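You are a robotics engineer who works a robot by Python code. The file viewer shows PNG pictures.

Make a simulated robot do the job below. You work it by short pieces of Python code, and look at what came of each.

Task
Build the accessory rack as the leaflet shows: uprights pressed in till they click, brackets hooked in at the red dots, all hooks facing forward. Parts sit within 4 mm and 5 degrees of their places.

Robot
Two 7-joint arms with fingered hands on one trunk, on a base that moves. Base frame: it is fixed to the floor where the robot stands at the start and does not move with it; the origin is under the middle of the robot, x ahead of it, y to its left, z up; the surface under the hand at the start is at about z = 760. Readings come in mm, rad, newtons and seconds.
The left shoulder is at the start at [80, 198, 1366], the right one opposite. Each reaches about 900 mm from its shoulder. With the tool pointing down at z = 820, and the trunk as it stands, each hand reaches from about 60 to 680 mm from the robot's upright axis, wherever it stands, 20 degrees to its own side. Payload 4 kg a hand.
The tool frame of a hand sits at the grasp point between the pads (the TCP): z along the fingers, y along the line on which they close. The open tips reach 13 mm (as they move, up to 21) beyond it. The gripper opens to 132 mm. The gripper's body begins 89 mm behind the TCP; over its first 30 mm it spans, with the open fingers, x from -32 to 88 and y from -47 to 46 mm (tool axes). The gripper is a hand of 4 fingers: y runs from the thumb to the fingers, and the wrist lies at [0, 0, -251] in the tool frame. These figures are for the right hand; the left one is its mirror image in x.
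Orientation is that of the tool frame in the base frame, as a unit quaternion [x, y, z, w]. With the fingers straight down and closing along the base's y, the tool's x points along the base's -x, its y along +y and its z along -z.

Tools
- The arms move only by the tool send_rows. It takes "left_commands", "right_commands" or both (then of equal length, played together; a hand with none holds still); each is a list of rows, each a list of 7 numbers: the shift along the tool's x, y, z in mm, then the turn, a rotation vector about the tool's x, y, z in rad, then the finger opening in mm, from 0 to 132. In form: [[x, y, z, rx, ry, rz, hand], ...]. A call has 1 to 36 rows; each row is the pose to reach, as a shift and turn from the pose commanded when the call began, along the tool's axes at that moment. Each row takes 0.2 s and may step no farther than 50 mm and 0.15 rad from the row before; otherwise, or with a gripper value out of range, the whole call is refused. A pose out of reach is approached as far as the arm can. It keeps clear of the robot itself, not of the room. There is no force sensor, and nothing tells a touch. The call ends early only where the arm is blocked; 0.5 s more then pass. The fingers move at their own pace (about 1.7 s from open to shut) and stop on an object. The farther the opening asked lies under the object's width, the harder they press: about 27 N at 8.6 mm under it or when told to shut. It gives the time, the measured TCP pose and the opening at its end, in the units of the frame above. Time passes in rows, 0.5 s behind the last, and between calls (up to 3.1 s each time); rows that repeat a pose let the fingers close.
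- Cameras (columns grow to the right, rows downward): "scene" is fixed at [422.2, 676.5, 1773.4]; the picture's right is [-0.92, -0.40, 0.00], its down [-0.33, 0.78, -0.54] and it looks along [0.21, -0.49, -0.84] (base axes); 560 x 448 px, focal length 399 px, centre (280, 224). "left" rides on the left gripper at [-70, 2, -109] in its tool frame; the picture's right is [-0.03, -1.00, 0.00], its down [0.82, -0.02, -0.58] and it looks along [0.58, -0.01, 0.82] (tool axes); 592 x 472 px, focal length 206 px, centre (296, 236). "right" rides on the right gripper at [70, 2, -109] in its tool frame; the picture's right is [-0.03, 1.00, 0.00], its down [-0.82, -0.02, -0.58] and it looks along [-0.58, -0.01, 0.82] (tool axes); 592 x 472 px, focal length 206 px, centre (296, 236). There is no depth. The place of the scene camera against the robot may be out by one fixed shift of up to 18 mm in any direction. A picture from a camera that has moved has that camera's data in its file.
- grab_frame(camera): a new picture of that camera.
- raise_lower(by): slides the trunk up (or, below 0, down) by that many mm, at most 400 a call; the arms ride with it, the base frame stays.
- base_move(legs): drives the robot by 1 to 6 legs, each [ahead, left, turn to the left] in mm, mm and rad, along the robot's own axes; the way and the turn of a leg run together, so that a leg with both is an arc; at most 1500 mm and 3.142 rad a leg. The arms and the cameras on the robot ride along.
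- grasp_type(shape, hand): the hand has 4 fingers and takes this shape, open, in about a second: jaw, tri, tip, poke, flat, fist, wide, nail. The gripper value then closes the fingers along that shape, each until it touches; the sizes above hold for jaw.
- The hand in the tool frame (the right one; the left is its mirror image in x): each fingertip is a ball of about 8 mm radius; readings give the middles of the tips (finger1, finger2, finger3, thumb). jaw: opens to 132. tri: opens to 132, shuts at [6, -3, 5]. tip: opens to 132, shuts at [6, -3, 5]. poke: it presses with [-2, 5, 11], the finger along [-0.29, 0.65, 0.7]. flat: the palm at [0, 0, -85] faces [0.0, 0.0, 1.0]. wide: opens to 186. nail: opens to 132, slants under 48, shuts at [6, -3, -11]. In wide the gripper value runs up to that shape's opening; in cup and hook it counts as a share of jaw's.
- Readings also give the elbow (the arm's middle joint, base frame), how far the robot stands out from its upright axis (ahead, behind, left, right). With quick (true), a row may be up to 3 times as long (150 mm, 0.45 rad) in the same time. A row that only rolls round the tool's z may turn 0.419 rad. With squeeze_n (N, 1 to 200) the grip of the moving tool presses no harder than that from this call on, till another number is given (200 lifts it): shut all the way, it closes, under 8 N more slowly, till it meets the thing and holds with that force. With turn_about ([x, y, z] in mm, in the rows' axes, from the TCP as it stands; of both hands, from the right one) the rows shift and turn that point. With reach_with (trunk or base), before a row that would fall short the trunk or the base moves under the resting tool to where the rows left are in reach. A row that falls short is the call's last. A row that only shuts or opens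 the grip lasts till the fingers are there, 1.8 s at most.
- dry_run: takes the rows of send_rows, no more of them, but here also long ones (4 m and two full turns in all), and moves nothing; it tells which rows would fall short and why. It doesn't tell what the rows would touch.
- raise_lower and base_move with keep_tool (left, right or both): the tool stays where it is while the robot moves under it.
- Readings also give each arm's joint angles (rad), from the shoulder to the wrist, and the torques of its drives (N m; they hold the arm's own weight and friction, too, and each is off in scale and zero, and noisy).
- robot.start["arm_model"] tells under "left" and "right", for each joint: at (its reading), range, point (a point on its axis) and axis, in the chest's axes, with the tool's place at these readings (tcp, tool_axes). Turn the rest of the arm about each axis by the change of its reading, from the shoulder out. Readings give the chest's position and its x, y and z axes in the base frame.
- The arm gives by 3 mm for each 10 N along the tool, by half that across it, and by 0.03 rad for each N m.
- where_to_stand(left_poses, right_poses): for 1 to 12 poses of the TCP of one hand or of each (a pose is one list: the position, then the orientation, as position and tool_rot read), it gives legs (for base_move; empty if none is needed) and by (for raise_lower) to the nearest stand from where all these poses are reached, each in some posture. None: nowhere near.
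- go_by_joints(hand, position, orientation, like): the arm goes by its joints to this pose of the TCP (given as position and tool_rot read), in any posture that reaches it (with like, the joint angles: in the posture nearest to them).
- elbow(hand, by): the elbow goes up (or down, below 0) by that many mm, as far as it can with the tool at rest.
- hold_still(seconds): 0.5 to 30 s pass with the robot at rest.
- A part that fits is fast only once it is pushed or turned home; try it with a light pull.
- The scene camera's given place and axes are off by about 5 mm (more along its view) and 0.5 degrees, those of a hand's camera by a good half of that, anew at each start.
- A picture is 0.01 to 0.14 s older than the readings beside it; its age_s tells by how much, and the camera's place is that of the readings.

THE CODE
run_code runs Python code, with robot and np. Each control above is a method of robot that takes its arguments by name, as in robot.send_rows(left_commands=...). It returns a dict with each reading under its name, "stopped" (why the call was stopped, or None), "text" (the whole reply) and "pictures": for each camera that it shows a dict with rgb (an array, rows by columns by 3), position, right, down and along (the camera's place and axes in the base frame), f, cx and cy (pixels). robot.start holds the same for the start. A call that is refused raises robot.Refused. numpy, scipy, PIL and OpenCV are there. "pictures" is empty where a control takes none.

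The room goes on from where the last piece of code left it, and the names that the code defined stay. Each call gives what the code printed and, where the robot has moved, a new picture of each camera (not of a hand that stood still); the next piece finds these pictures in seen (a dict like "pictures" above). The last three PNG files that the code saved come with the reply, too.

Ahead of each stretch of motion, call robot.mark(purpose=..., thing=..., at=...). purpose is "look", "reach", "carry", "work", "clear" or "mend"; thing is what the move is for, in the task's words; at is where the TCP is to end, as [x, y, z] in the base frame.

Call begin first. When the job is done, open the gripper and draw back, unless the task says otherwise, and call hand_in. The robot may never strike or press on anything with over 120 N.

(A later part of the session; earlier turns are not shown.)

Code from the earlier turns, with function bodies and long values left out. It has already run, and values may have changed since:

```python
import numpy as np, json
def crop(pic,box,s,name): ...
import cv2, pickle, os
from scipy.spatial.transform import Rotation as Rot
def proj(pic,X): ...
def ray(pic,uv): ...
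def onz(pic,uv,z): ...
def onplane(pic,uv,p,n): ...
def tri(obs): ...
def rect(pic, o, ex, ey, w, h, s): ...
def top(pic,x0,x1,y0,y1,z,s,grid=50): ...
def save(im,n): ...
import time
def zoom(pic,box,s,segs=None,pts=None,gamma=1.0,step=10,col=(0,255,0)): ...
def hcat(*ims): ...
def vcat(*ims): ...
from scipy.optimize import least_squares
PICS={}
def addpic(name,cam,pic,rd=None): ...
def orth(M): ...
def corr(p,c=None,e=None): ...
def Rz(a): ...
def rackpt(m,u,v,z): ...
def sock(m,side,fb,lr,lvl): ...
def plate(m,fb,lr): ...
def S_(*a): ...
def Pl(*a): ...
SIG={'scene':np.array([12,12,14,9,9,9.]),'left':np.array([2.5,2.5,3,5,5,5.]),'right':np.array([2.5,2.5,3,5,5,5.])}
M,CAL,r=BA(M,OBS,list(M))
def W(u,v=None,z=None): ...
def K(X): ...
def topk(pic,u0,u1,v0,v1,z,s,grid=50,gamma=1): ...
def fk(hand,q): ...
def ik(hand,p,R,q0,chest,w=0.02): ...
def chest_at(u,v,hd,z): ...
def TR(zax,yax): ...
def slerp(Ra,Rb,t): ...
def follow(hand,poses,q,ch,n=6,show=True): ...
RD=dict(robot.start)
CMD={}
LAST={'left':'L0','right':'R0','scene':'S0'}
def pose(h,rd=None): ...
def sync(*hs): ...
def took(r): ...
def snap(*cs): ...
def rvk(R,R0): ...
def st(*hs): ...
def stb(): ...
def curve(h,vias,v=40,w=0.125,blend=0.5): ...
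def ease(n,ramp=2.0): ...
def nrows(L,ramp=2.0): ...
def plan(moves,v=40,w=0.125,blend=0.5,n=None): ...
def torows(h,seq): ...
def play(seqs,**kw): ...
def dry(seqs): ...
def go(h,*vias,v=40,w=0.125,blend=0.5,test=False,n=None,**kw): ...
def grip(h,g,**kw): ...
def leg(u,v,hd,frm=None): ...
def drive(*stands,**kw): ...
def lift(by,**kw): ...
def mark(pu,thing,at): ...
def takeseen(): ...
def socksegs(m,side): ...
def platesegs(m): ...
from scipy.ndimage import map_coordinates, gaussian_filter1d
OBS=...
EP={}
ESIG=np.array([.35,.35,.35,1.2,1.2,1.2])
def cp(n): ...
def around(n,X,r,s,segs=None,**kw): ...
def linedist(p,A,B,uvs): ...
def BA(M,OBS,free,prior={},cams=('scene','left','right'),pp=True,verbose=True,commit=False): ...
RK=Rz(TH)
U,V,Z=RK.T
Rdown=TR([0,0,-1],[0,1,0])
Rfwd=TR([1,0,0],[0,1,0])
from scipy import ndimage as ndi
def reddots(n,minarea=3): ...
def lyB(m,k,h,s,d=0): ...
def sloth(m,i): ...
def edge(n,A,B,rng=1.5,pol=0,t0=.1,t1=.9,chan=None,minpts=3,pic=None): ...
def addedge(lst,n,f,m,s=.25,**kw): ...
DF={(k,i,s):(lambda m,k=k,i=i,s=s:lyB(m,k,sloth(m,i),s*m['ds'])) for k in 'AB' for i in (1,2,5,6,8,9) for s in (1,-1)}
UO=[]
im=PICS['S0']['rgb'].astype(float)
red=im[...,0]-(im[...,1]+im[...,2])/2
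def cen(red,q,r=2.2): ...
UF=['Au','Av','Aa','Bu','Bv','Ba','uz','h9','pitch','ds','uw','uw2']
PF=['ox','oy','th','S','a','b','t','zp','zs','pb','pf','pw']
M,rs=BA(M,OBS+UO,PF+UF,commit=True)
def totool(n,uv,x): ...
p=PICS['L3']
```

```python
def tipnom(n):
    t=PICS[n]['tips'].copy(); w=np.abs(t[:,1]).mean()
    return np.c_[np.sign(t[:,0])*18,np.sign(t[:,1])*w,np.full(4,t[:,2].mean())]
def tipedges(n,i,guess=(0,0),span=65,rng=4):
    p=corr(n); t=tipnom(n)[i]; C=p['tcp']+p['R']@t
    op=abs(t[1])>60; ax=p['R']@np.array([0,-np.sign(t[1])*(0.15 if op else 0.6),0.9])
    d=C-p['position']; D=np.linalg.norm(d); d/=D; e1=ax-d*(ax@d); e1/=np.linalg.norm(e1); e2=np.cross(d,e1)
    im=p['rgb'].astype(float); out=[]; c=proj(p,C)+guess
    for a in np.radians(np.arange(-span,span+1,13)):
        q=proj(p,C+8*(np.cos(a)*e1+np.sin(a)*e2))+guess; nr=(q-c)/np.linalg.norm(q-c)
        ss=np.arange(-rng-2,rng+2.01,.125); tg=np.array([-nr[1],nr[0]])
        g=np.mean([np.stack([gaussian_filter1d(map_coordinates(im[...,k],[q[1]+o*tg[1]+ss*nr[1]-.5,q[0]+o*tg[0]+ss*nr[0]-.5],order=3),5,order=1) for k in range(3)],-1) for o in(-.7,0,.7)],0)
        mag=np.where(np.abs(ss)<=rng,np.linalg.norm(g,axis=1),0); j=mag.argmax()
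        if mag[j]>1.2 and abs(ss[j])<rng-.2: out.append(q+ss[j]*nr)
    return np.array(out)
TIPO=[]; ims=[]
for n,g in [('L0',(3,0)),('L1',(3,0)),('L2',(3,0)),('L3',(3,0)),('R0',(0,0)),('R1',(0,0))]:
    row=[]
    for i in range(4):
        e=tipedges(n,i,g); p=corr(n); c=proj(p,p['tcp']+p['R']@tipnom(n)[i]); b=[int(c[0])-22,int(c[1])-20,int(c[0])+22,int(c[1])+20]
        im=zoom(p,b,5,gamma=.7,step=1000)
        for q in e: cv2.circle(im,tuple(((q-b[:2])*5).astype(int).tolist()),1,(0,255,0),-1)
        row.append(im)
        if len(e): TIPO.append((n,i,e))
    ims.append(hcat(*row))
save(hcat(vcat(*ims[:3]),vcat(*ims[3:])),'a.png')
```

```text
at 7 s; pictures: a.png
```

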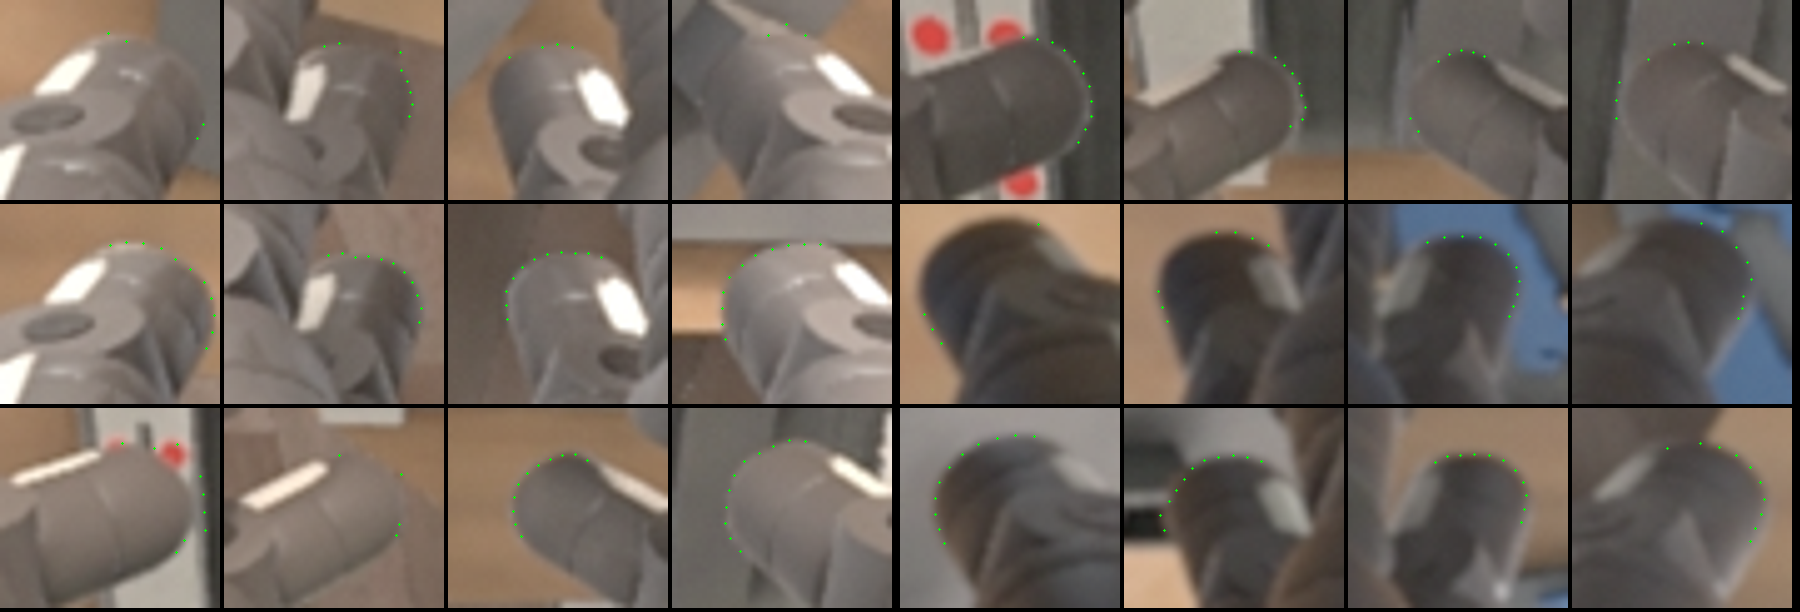

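```python
TIPO=[t for t in TIPO if not (t[0] in('L0','L2') and t[1] in (0,1)) and not(t[0]=='L0' and t[1]==3)]
TIPC={n:PICS[n]['tcp']+tipnom(n)@PICS[n]['R'].T for n in set(t[0] for t in TIPO)}
def tipres(cal,rad=8.0,split=False):
    r=[]; c_={n:corr(PICS[n],cal[PICS[n]['cam']]) for n in TIPC}
    for n,i,e in TIPO:
        p=c_[n]; d=TIPC[n][i]-p['position']; D=np.linalg.norm(d)
        ry=p['along']+(e[:,:1]-p['cx'])/p['f']*p['right']+(e[:,1:]-p['cy'])/p['f']*p['down']; ry/=np.linalg.norm(ry,axis=1)[:,None]
        r.append((np.arccos(ry@d/D)-np.arcsin(rad/D))*D/0.45)
    return r if split else np.concatenate(r)
def BA(M,OBS,free,prior={},cams=('scene','left','right'),pp=True,verbose=True,commit=False):
    names=sorted(set(o[0] for o in OBS)); pn=[n for n in names if PICS[n]['cam']!='scene'] if pp is True else list(pp or [])
    nf=len(free); nc=nf+6*len(cams)
    def un(x):
        m=dict(M); m.update(zip(free,x)); cal=dict(CAL); ep=dict(EP)
        for i,c in enumerate(cams): cal[c]=x[nf+6*i:nf+6*i+6]
        for i,n in enumerate(pn): ep[n]=x[nc+6*i:nc+6*i+6]
        return m,cal,ep
    cache={}
    def ev(f,m,key):
        k=(id(f),key)
        if k not in cache: cache[k]=f(m)
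        return cache[k]
    def res(x,split=False):
        m,cal,ep=un(x); c_={n:corr(PICS[n],cal[PICS[n]['cam']],ep.get(n)) for n in names}; r=[]; key=x[:nf].tobytes()
        if len(cache)>20000: cache.clear()
        for n,f,uv,s in OBS:
            X=ev(f,m,key)
            r.append(linedist(c_[n],X[0],X[1],uv)/s if isinstance(X,tuple) else (proj(c_[n],X)-uv)/s)
        if split: return r
        if len(cams): r.append(tipres(cal,m['tr']))
        r=[np.concatenate(r)]; r[0]=np.sign(r[0])*np.sqrt(2*2.25*(np.sqrt(1+r[0]**2/2.25)-1))
        r+=[cal[c]/SIG[c] for c in cams]+[ep[n]/ESIG for n in pn]+[[(m[k]-v[0])/v[1]] for k,v in prior.items()]
        return np.concatenate(r)
    x0=np.concatenate([[M[k] for k in free]]+[CAL[c] for c in cams]+[EP.get(n,np.zeros(6)) for n in pn]).astype(float)
    s=least_squares(res,x0,method='trf',x_scale=1.0,diff_step=None,max_nfev=40); m,cal,ep=un(s.x)
    sd=np.sqrt(np.diag(np.linalg.pinv(s.jac.T@s.jac)))
    rs=res(s.x,True)
    if verbose:
        print(' '.join('%s=%.2f(%.2f)'%(k,m[k],d) for k,d in zip(free,sd)))
        for i,c in enumerate(cams): print(c,cal[c],'sd',sd[nf+6*i:nf+6*i+6])
        print('rms',{n:round(float(np.sqrt(np.mean(np.concatenate([r for r,o in zip(rs,OBS) if o[0]==n])**2))),2) for n in names})
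    if commit: CAL.update(cal); EP.update(ep)
    return m,rs
M['tr']=8.0
t=time.time(); M,rs=BA(M,OBS+UO,PF+UF+['tr'],prior={'pitch':(32,.05)},commit=True); print(time.time()-t)
print([ (t[0],t[1],round(float(np.median(r)),1),round(float(np.std(r)),1)) for t,r in zip(TIPO,tipres(CAL,M['tr'],True))])
for uv in [(219.5,196.5),(368,204),(172,228)]: print(uv,totool('L3',uv,-26))
for uv in [(229.5,250.5),(363,253.5)]: print(uv,totool('L3',uv,10))
```

```text
ox=449.30(0.42) oy=50.90(0.38) th=-20.05(0.08) S=300.15(0.44) a=24.33(0.18) b=31.12(0.22) t=3.25(0.11) zp=765.17(0.71) zs=796.82(0.64) pb=38.83(0.35) pf=158.53(0.58) pw=358.80(0.79) Au=-108.99(0.63) Av=514.30(0.46) Aa=-0.47(0.10) Bu=-109.35(0.61) Bv=466.26(0.41) Ba=-0.46(0.08) uz=783.65(0.53) h9=67.41(0.31) pitch=32.01(0.05) ds=7.40(0.03) uw=25.66(0.18) uw2=25.83(0.25) tr=8.13(0.09)
scene [-3.93 11.85 -5.4  -4.25 -2.39 -5.52] sd [3.14 5.27 1.24 4.76 2.75 1.76]
left [-1.32 -1.89 -3.49  2.08 -0.48 -1.05] sd [0.27 0.29 0.29 1.89 1.69 1.01]
right [-0.1  -1.7  -2.95  3.69 -1.25 -8.17] sd [0.3  0.42 0.27 2.89 1.65 1.12]
rms {'L0': 0.85, 'L1': 0.9, 'L2': 0.29, 'L3': 0.28, 'R0': 1.02, 'R1': 1.08, 'S0': 0.46}
6.329146146774292
[('L0', 2, 0.7, 1.4), ('L1', 0, 1.3, 0.5), ('L1', 1, -0.1, 1.0), ('L1', 2, -0.2, 0.4), ('L1', 3, -0.5, 0.4), ('L2', 2, -0.0, 0.5), ('L2', 3, 1.0, 0.7), ('L3', 0, -0.2, 0.4), ('L3', 1, -0.5, 0.8), ('L3', 2, -0.8, 0.6), ('L3', 3, -0.5, 1.7), ('R0', 0, 1.2, 1.2), ('R0', 1, 2.2, 0.8), ('R0', 2, 1.2, 1.7), ('R0', 3, -0.3, 2.9), ('R1', 0, -0.2, 0.2), ('R1', 1, -1.6, 1.5), ('R1', 2, -0.2, 2.4), ('R1', 3, 0.1, 1.3)]
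(219.5, 196.5) [-26.    42.92  -9.34]
(368, 204) [-26.   -35.93 -13.72]
(172, 228) [-26.    52.67 -40.93]
(229.5, 250.5) [ 10.    42.83 -10.91]
(363, 253.5) [ 10.   -41.81 -10.81]
at 7 s; pictures: none, as the robot has not moved
```

```python
Ra=Rz(np.radians(M['Aa']))@Rdown
gA=K(lyB(M,'A',105,0)); print(gA)
mark('reach','upright',W(gA[0],gA[1]+9,781))
go('left',(W(gA[0],gA[1]+3,835),Ra,34),(W(gA[0],gA[1]+3,806),Ra),v=25)
snap('left'); st('left'); print(RD['left_fingertips'])
n=LAST['left']; d=reddots(n); print(np.array([K(onz(cp(n),a[:2],M['uz'])) for a in d]).round(1))
print([K(DF[('A',i,s)](M)).round(1) for i in (6,8,9) for s in (1,-1)])
save(zoom(cp(n),(170,100,430,340),5,gamma=.8),'a.png')
```

```text
[ -3.99 513.44 783.65]
left at [ -3.14 518.09 808.1 ] -cmd [0.85 1.65 2.1 ] rot-cmd [ 0.36 -0.05  0.22] w 32.8 q [ 0.55  0.56  0.37  0.68  2.49  1.97 -2.77]
[[-18.0, 25.1, 5.1], [17.6, 24.3, 5.4], [17.7, -24.5, 5.1], [-17.8, -25.0, 6.6]]
[[ 86.  519.2 783.7]
 [ 85.9 504.5 783.7]
 [ 85.7 471.5 783.7]
 [ 85.6 456.8 783.7]
 [ 54.3 519.5 783.7]
 [ 54.1 504.8 783.7]
 [ 53.9 471.7 783.7]
 [ 53.7 457.  783.7]
 [ -9.3 520.1 783.7]
 [ -9.5 505.2 783.7]
 [-41.2 520.4 783.7]
 [-41.3 505.5 783.7]]
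[array([ 54.5, 520.4, 783.7]), array([ 54.4, 505.6, 783.7]), array([ -9.5, 520.9, 783.7]), array([ -9.6, 506.1, 783.7]), array([-41.5, 521.2, 783.7]), array([-41.6, 506.3, 783.7])]
at 9 s; pictures: scene, left, a.png
```

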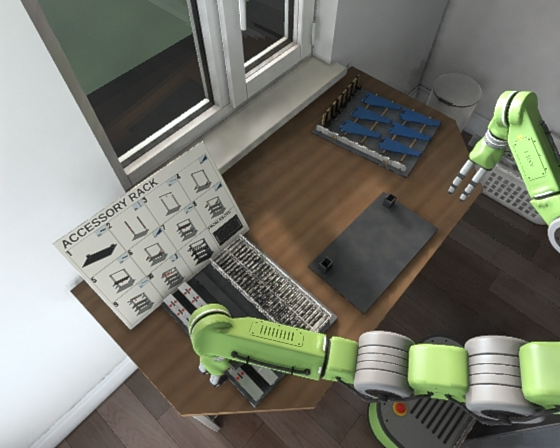

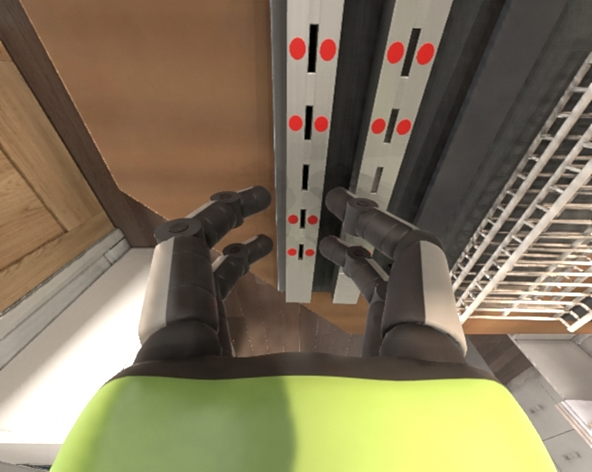

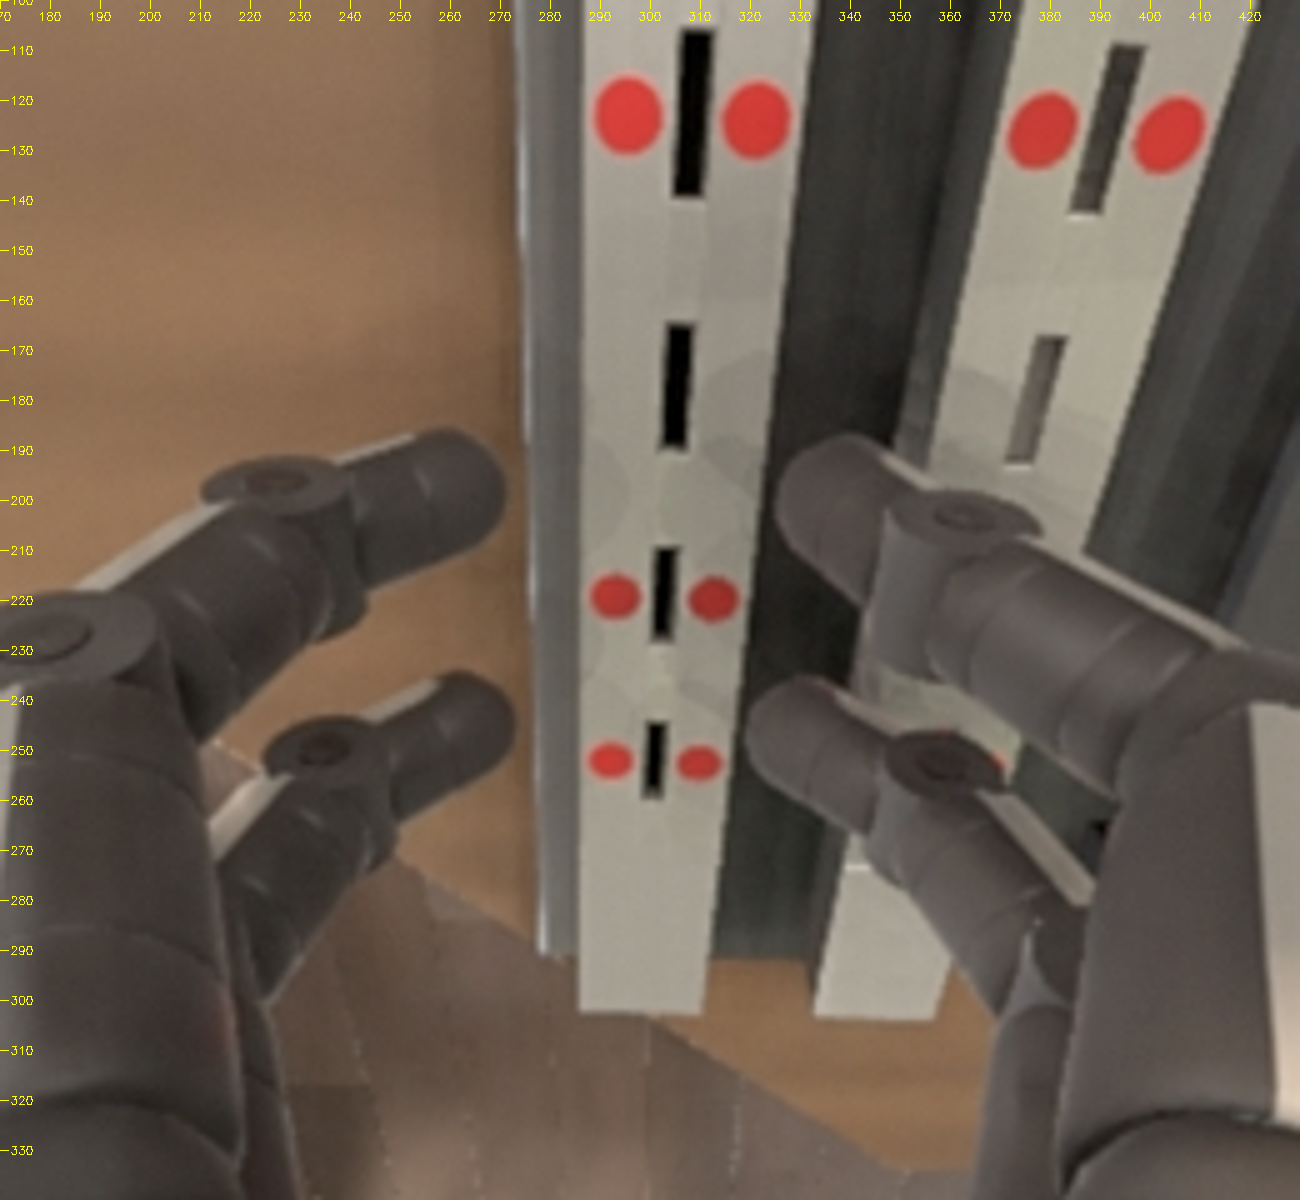

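```python
def fix(h,p,R=None,g=None):
    pm,Rm=pose(h); pc,Rc=CMD[h]
    return (pc+(np.array(p)-pm), Rc if R is None else R@Rm.T@Rc, g)
L='left';Rr='right'
go(L,fix(L,W(-4,515,797),Ra),fix(L,W(-4,515,786.5),Ra),fix(L,W(-4,520.5,781.2),Ra),v=6,blend=.25)
st(L)
grip(L,0); snap(L); st(L); print(RD['left_fingertips'])
n=LAST['left']; d=reddots(n); print(np.array([K(onz(cp(n),a[:2],M['uz'])) for a in d]).round(1))
save(zoom(cp(n),(170,100,430,340),5,gamma=.8),'a.png')
```

```text
left at [ -4.17 518.88 784.1 ] -cmd [0.68 0.02 5.  ] rot-cmd [-0.05 -0.36  0.33] w 32.7 q [ 0.56  0.62  0.28  0.64  2.56  1.86 -2.72]
left at [ -3.98 518.95 783.9 ] -cmd [0.87 0.09 4.8 ] rot-cmd [-0.15 -0.49  0.33] w 25.5 q [ 0.56  0.62  0.28  0.64  2.56  1.86 -2.72]
[[-18.1, 17.7, 5.3], [18.1, 17.7, 7.3], [17.7, -24.5, 5.1], [-18.4, -22.1, 6.2]]
[[ 87.6 522.8 783.7]
 [ 87.3 508.1 783.7]
 [ 87.  472.1 783.7]
 [ 86.9 457.3 783.7]
 [ 55.7 523.5 783.7]
 [ 55.4 508.8 783.7]
 [ 55.1 472.3 783.7]
 [ 54.9 457.5 783.7]
 [ -8.1 524.9 783.7]
 [ -8.5 510.1 783.7]
 [-40.2 525.6 783.7]
 [-40.6 510.8 783.7]]
at 12 s; pictures: scene, left, a.png
```

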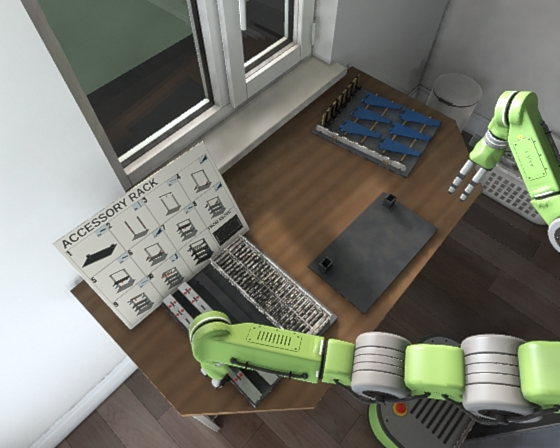

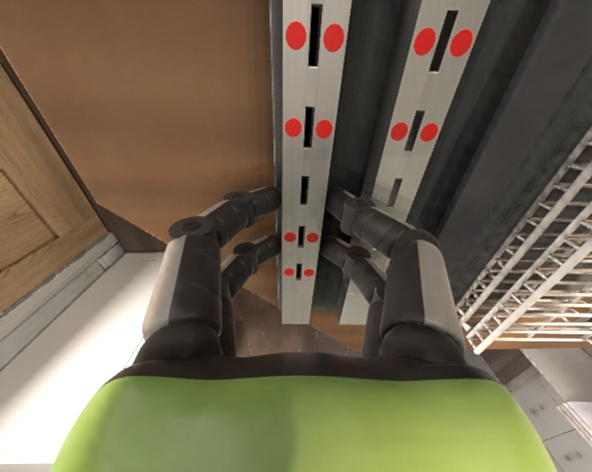

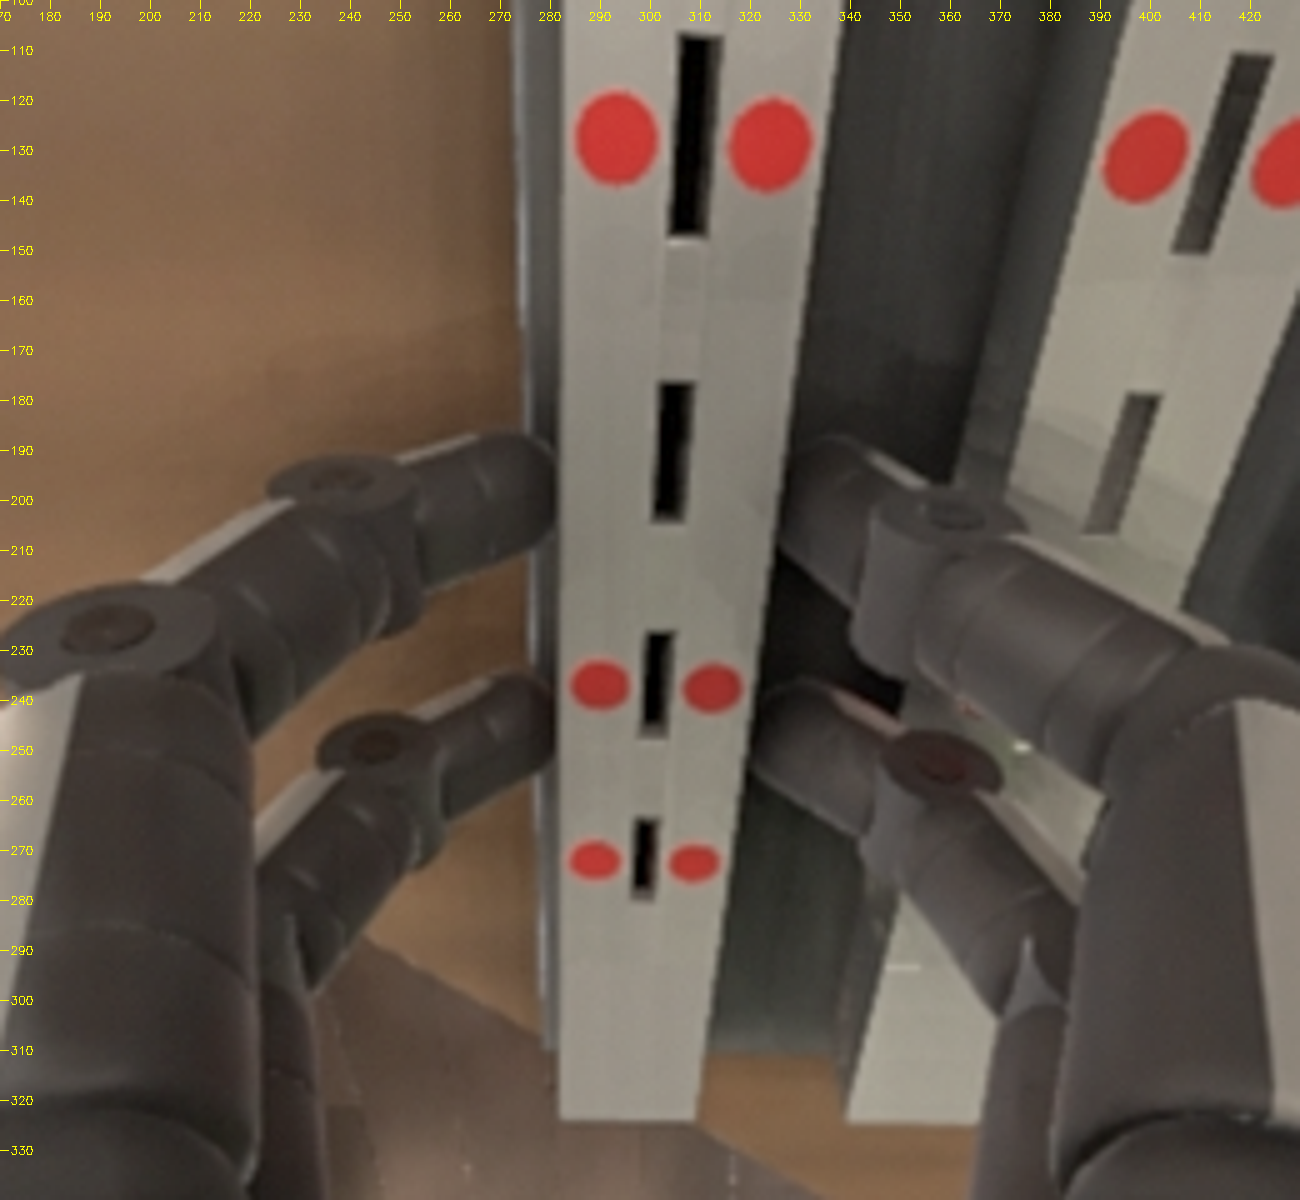

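```python
def Rpitch(a): return Rot.from_rotvec(-V*np.radians(a)).as_matrix()@Rdown
print(np.abs(Rpitch(90)-Rfwd).max())
p0=K(CMD[L][0])
vi=[(W(p0+[0,2,25]),CMD[L][1]),(W(-10,500,870),Rpitch(15)),(W(0,400,965),Rpitch(80)),(W(0,-100,950),Rfwd),(W(0,-149,925),Rfwd)]
go(L,*vi,test=True)
```

```text
1.1102230246251565e-16
28 rows: left hand would fall short: row 7, 8, 9, 10, 11, 12, 13, 14, 15, 16, 17, 18, 19, 20, 21, 22 (row 7: joint 5 at its end (1 is at the shoulder); short by 12.0 mm and 0.087 rad; another posture of the arm reaches the last pose; with reach_with the robot looks for a place from which the rows are in reach)
left fingertips at the last pose, as now bent (base frame): [[412.0, -77.0, 941.0], [412.0, -77.0, 905.0], [397.0, -115.0, 904.0], [398.0, -116.0, 940.0]]
at 12 s; pictures: scene
```

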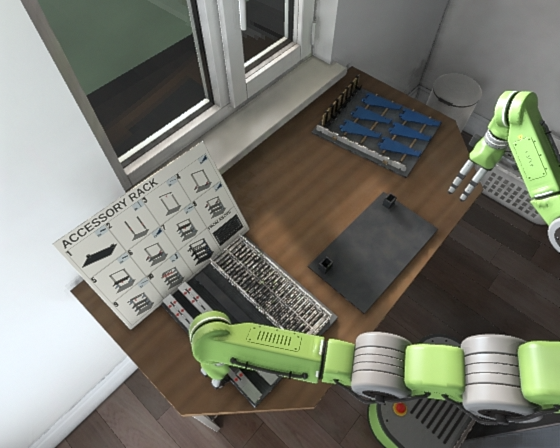

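```python
def chest(): return np.array(RD['chest position']),orth(np.array(RD['chest axes']).T)
print(chest()[1], Rz(RD['robot x, y, heading'][2]))
def chest(): return np.array(RD['chest position']),Rz(RD['robot x, y, heading'][2])
def sim(h,seq,ch=None,q=None,every=2):
    ch=ch or chest(); q=np.array(RD[h+'_joint angles']) if q is None else q
    for i,(p,R,g) in enumerate(seq):
        q,e,er=ik(h,p,R,q,ch)
        if i%every==0 or i==len(seq)-1 or e>1: print(i+1,K(p).round(),q.round(2),'err %.1f %.3f'%(e,er))
    return q
vi=[(W(p0+[0,2,25]),CMD[L][1]),(W(-10,480,870),Rpitch(3)),(W(-10,250,940),Rpitch(35)),(W(0,-20,955),Rpitch(85)),(W(0,-149,945),Rfwd),(W(0,-149,918),Rfwd)]
go(L,*vi,test=True); sim(L,plan({L:vi})[L])
```

```text
[[ 0.94  0.35  0.  ]
 [-0.35  0.94 -0.  ]
 [-0.   -0.    1.  ]] [[ 0.94  0.34  0.  ]
 [-0.34  0.94 -0.  ]
 [-0.    0.    1.  ]]
22 rows: every row is in reach
left fingertips at the last pose, as now bent (base frame): [[412.0, -77.0, 934.0], [412.0, -77.0, 898.0], [397.0, -116.0, 897.0], [398.0, -116.0, 933.0]]
1 [ -5. 520. 795.] [ 0.55  0.62  0.31  0.63  2.54  1.9  -2.74] err 0.0 0.000
3 [ -9. 488. 854.] [ 0.51  0.38  0.58  0.82  2.4   2.18 -2.85] err 0.0 0.000
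5 [-10. 422. 888.] [ 0.43  0.11  0.75  1.12  2.4   2.27 -2.79] err 0.0 0.000
7 [-10. 347. 910.] [ 0.3  -0.11  0.78  1.43  2.49  2.17 -2.6 ] err 0.0 0.000
9 [ -9. 273. 930.] [ 0.13 -0.26  0.73  1.7   2.57  1.96 -2.32] err 0.0 0.000
11 [ -8. 198. 942.] [-0.11 -0.36  0.62  1.88  2.58  1.63 -1.96] err 0.0 0.000
13 [ -5. 122. 947.] [-0.39 -0.38  0.49  1.92  2.41  1.26 -1.52] err 0.0 0.000
15 [ -2.  47. 951.] [-0.65 -0.29  0.34  1.83  2.02  1.04 -1.01] err 0.0 0.000
17 [ -0. -29. 953.] [-0.84 -0.1   0.21  1.63  1.58  1.04 -0.59] err 0.0 0.000
19 [  -0. -106.  948.] [-0.97  0.13  0.12  1.37  1.33  1.15 -0.4 ] err 0.0 0.000
21 [  -0. -149.  926.] [-1.03  0.31  0.03  1.14  1.18  1.21 -0.23] err 0.0 0.000
22 [  -0. -149.  918.] [-1.03  0.32  0.02  1.11  1.17  1.21 -0.2 ] err 0.0 0.000
at 12 s; pictures: scene
```

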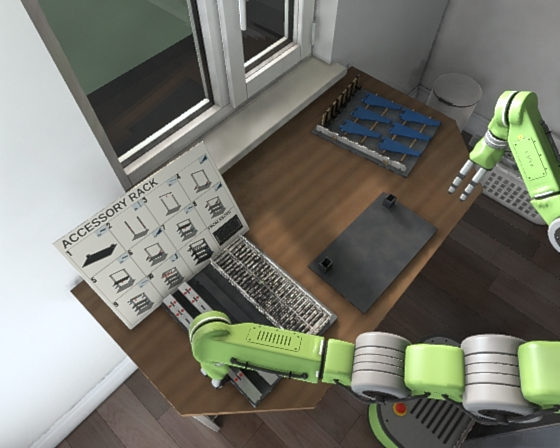

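```python
mark('carry','upright',W(0,-147,872))
go(L,(W(p0+[0,2,25]),CMD[L][1]),v=10)
snap(L); st(L); print(RD['left_fingertips'])
d=reddots(LAST[L]); print(d[:8].round(1)); print(reddots('L5').round(1))
if RD['left_gripper_width']>22:
    go(L,(W(-10,480,870),Rpitch(3)),(W(-10,250,940),Rpitch(35)),(W(-2,-20,955),Rpitch(85)),(W(-3,-146,945),Rfwd),(W(-3,-146,920),Rfwd))
    snap(L,'right','scene'); st(); stb(); print(RD['left_fingertips'])
    save(zoom(cp(LAST[L]),(220,200,380,370),7,gamma=.7),'a.png')
```

```text
left at [ -4.18 520.37 804.6 ] -cmd [ 0.67 -0.49  0.5 ] rot-cmd [0.11 0.02 0.33] w 24.5 q [ 0.56  0.58  0.36  0.67  2.5   1.96 -2.77]
[[-18.4, 13.4, 4.9], [18.0, 13.3, 3.8], [17.5, -20.9, 3.8], [-17.5, -21.1, 4.0]]
[[295.7  35.5 443.2]
 [333.6  37.  446.9]
 [404.5  48.1 288.6]
 [435.1  49.3 292.2]
 [385.7 124.  169.4]
 [411.5 124.9 170.1]
 [293.9 127.6 239.8]
 [324.8 128.6 243.4]]
[[296.   35.5 448.5]
 [333.7  37.7 445.2]
 [424.7  41.4 444.4]
 [461.4  42.9 446.6]
 [293.3 127.6 241. ]
 [324.1 128.9 240.6]
 [399.3 131.2 233.5]
 [429.4 132.2 231.9]
 [290.  236.8  92.3]
 [312.5 237.6  86.2]
 [288.9 272.2  63.9]
 [308.8 272.7  59.8]]
left at [  -0.4  -149.37  918.9 ] -cmd [ 2.6  -3.37 -1.1 ] rot-cmd [ 0.2  -0.21  0.17] w 24.6 q [-1.03  0.29  0.06  1.11  1.16  1.22 -0.21]
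right at [-144.   -298.49  887.5 ] -cmd [ 0.33 -1.79  0.3 ] rot-cmd [ 0.23  0.04 -0.  ] w 132.0 q [ 0.37 -0.36  1.03  1.39  1.85  2.86 -0.09]
base [-558.43   31.17] hd -0.2 chest z 1294.7 t 17.7 {'left': 'L7', 'right': 'R3', 'scene': 'S3'}
[[-18.4, 13.4, 4.9], [18.0, 13.3, 3.8], [17.5, -20.9, 3.8], [-17.4, -19.9, 4.2]]
at 18 s; pictures: scene, left, a.png
```

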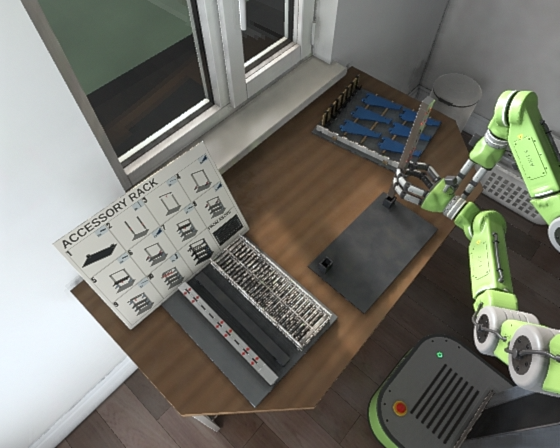

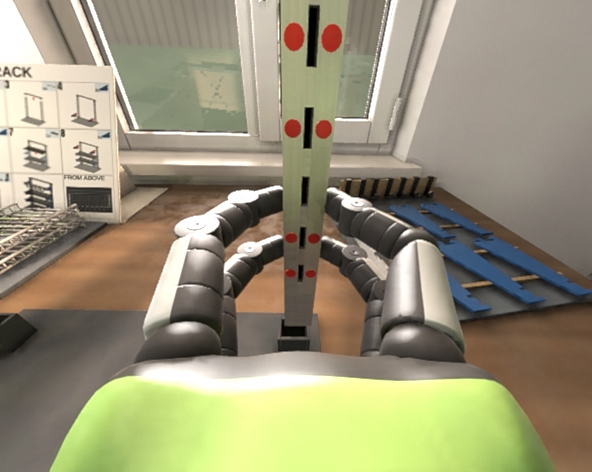

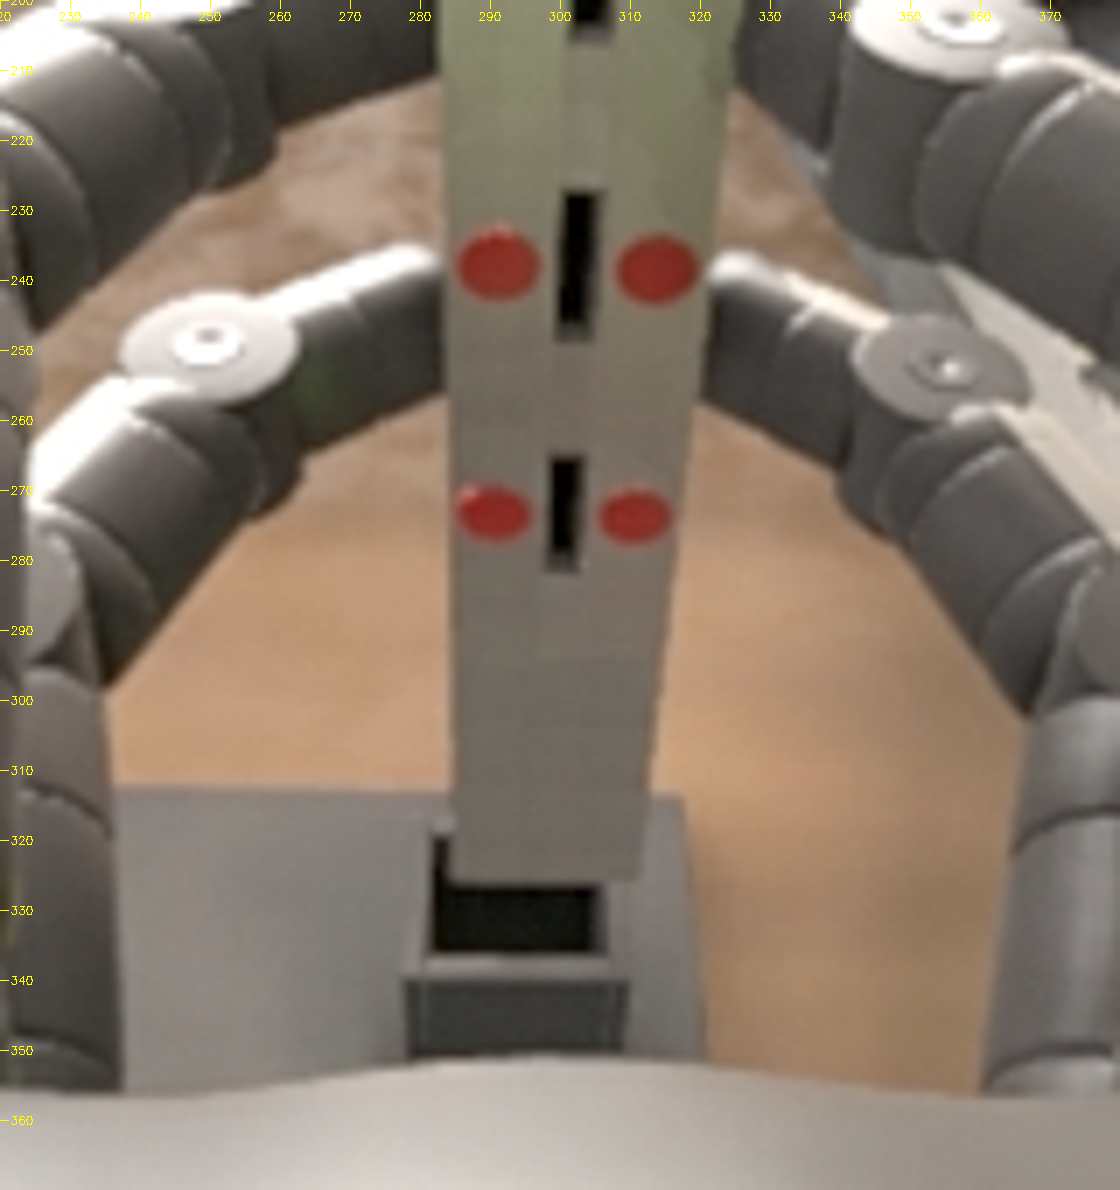

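```python
# held/standing upright: frame origin at foot centre of the slotted face; axes in rack frame; keys k+'x','y','z','rx','ry','rz'
def frame(m,k): return W(m[k+'x'],m[k+'y'],m[k+'z']),RK@Rot.from_rotvec(np.radians([m[k+'rx'],m[k+'ry'],m[k+'rz']])).as_matrix()
def fpt(m,k,loc):
    o,R=frame(m,k); return o+R@np.array(loc,float)
def setframe(m,k,o,R):
    m.update(zip([k+a for a in('x','y','z','rx','ry','rz')],[*K(o),*np.degrees(Rot.from_matrix(RK.T@R).as_rotvec())]))
def keys6(k): return [k+a for a in('x','y','z','rx','ry','rz')]
def dotobs(n,m,k,slots=(1,2,5,6,8,9),tol=5,s=.15):
    d=reddots(n); out=[]
    for i in slots:
        for sd in (1,-1):
            f=lambda m,i=i,sd=sd:fpt(m,k,[0,sd*m['ds'],sloth(m,i)])
            q=proj(cp(n),f(m)); j=np.linalg.norm(d[:,:2]-q,axis=1).argmin()
            if np.linalg.norm(d[j,:2]-q)<tol: out.append((n,f,d[j,:2],s))
    return out
def upsegs(m,k,D=17.5):
    w=m['uw']/2; c=lambda x,y,z:fpt(m,k,[x,y,z]); L_=m['uL']
    s=[(c(x,y,0),c(x,y,L_)) for x in(0,D) for y in(w,-w)]+[(c(0,w,z),c(0,-w,z)) for z in(0,L_)]+[(c(0,y,z),c(D,y,z)) for z in(0,L_) for y in(w,-w)]
    s+=[(c(0,y,z),c(0,y,z+100)) for y in(w,-w) for z in (0,100)]
    return s
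def fitupright(n,m,k,hmax=200,foot=True):
    ob=dotobs(n,m,k,tol=9); m,_=BA(m,ob,keys6(k),cams=(),pp=None,verbose=False)
    ob=dotobs(n,m,k,tol=2)
    for s in (1,-1):
        for h0,h1 in((35,90),(130,hmax)):
            addedge(ob,n,lambda m,s=s,h0=h0,h1=h1:(fpt(m,k,[0,s*m['uw']/2,h0]),fpt(m,k,[0,s*m['uw']/2,h1])),m,s=.3)
    if foot: addedge(ob,n,lambda m:(fpt(m,k,[0,10,0]),fpt(m,k,[0,-10,0])),m,s=.4)
    m,rs=BA(m,ob,keys6(k),cams=(),pp=None); return m,ob
M.update(zip(keys6('h'),[-1.5,-153,814,0,0,0]))
M,ob=fitupright('L7',M,'h')
n='L7'; so=[]
for a,b,l in [((-1,1),(-1,-1),'i'),((-1,1),(-1,-1),'o'),((-1,1),(1,1),'i')]:
    f=lambda m,a=a,b=b,l=l:(sock(m,-1,*a,l),sock(m,-1,*b,l)); e=addedge(so,n,f,M,rng=2); print(a,b,l,linedist(cp(n),*f(M),e),[K(onz(cp(n),q,M['zs'])) for q in e])
print('socket centre',K(rackpt(M,0,-M['S']/2,M['zs'])))
save(hcat(around('L7',W(0,-149,800),(30,35),12,upsegs(M,'h')+socksegs(M,-1),gamma=.7),around('S3',W(0,-149,900),(45,65),7,upsegs(M,'h')+socksegs(M,-1),gamma=.7)),'a.png')
save(zoom(cp('L7'),(0,50,130,230),7),'b.png')
save(zoom(cp('L7'),(320,160,592,320),5,gamma=.8),'c.png')
```

```text
hx=-3.05(0.18) hy=-151.07(0.11) hz=813.79(0.03) hrx=0.19(0.04) hry=0.79(0.09) hrz=-0.51(0.57)
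rms {'L7': 1.43}
(-1, 1) (-1, -1) i [-1.71 -1.68] [array([  -6.65, -142.06,  796.82]), array([  -6.68, -155.48,  796.82])]
(-1, 1) (-1, -1) o [1.6  1.64] [array([ -13.03, -141.6 ,  796.82]), array([ -13.07, -158.86,  796.82])]
(-1, 1) (1, 1) i [-1.34 -1.68] [array([  -4.96, -135.49,  796.82]), array([   4.99, -135.1 ,  796.82])]
socket centre [   0.62 -149.09  796.82]
at 18 s; pictures: a.png, b.png, c.png
```

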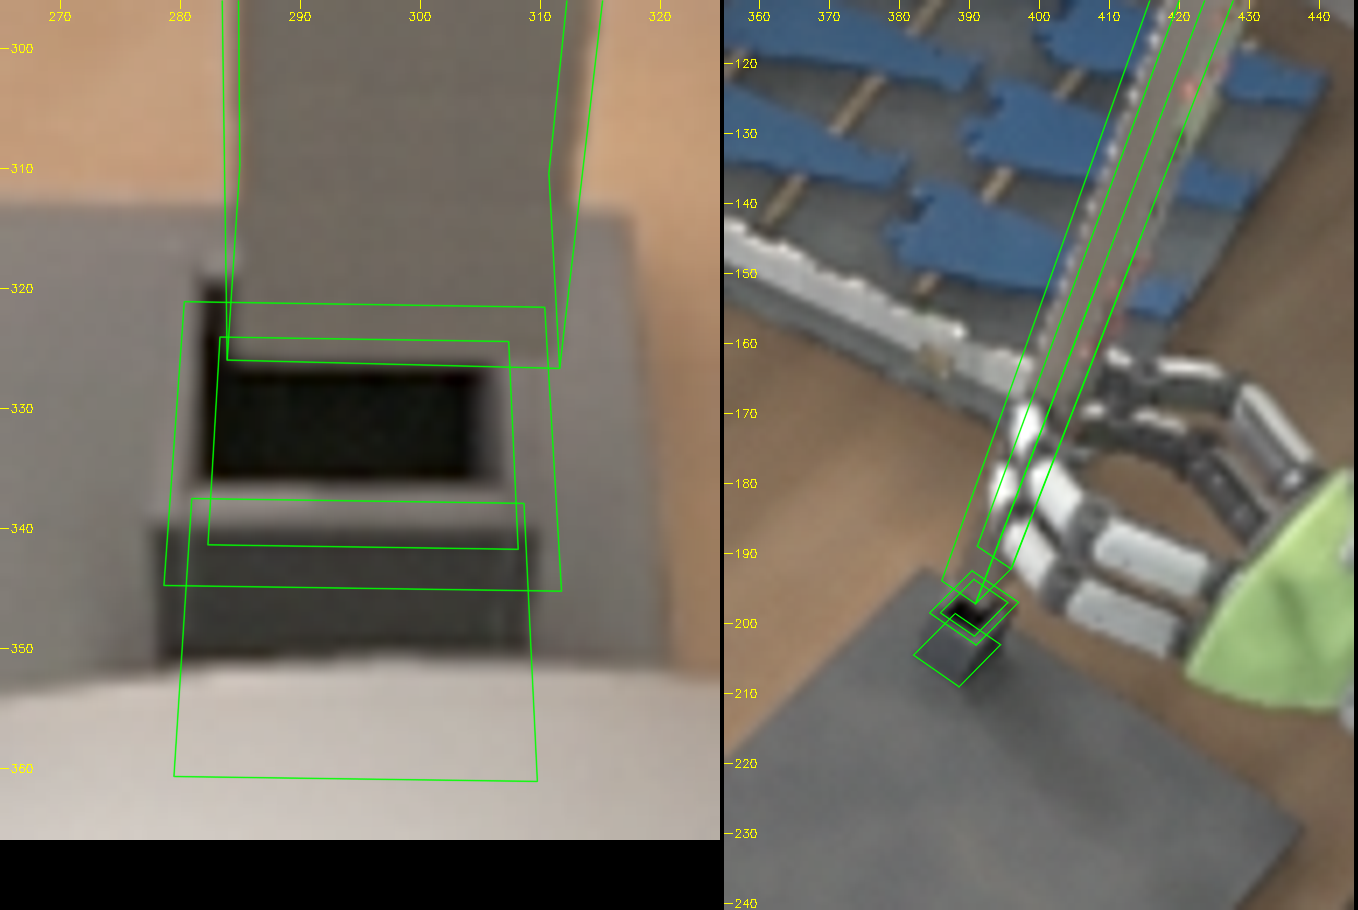

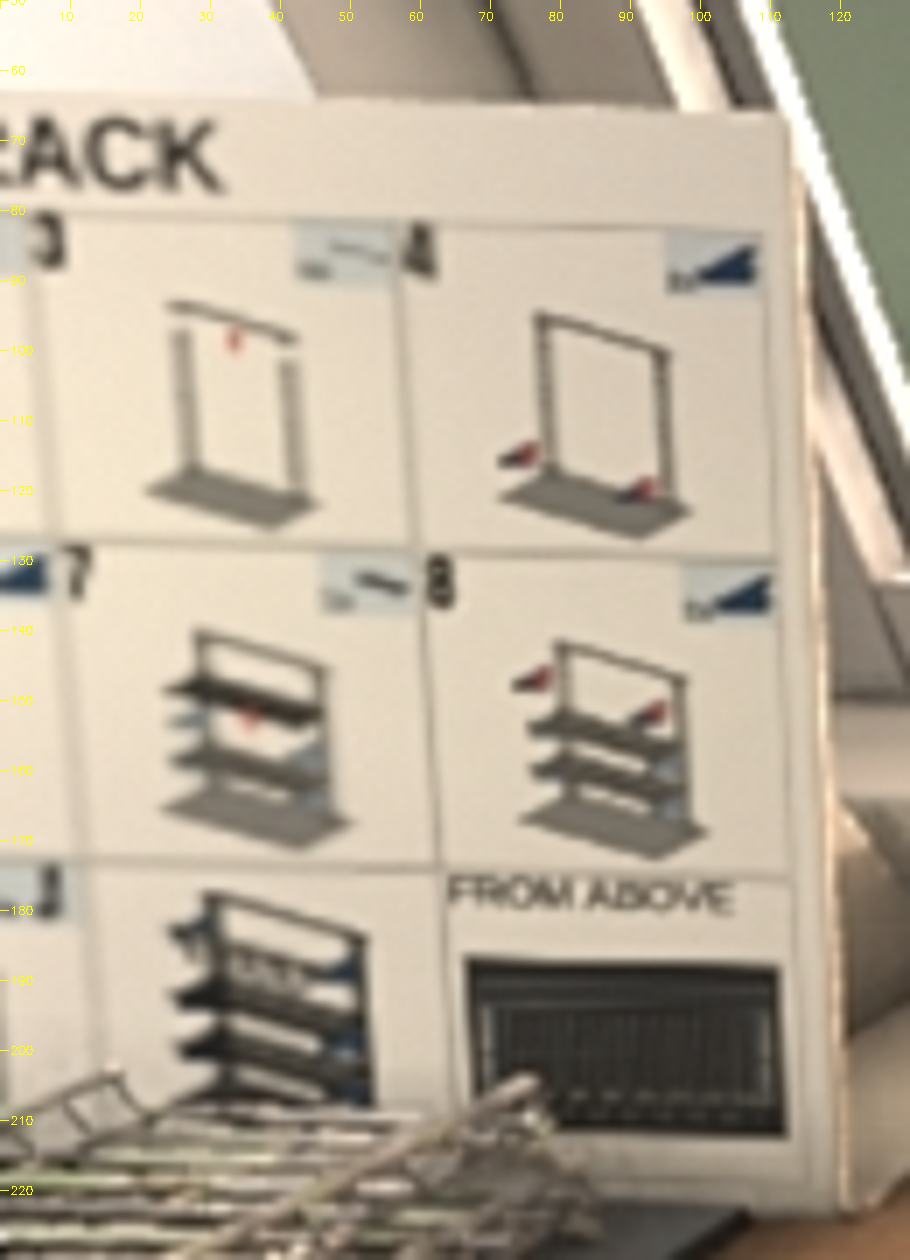

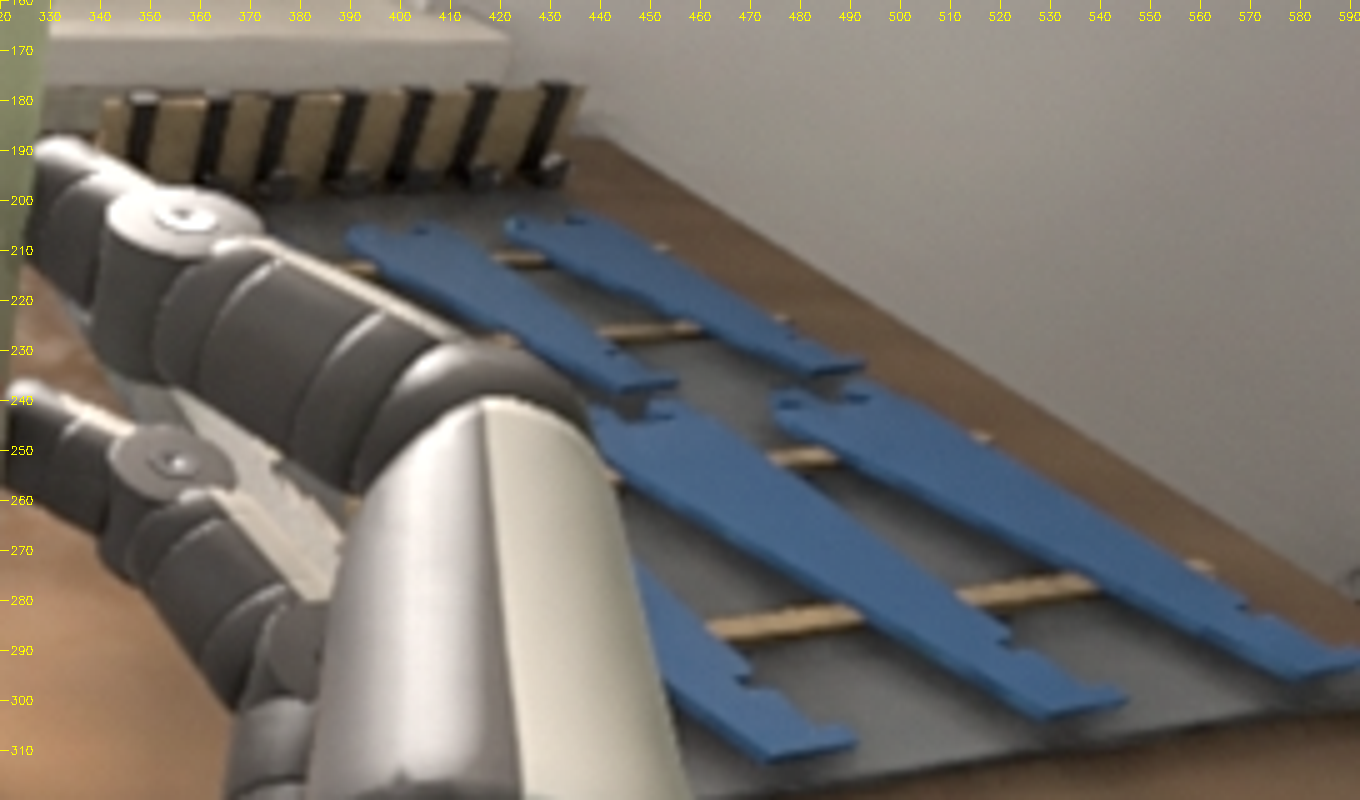

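```python
save(hcat(zoom(cp('L7'),(0,295,60,365),10,socksegs(M,1)+platesegs(M),gamma=.6),zoom(cp('L7'),(0,295,60,365),10,gamma=.6)),'a.png')
save(zoom(cp('R0'),(130,60,390,320),6,gamma=.8),'b.png')
save(zoom(cp('R1'),(190,230,340,370),9,gamma=.8),'c.png')
```

```text
at 18 s; pictures: a.png, b.png, c.png
```

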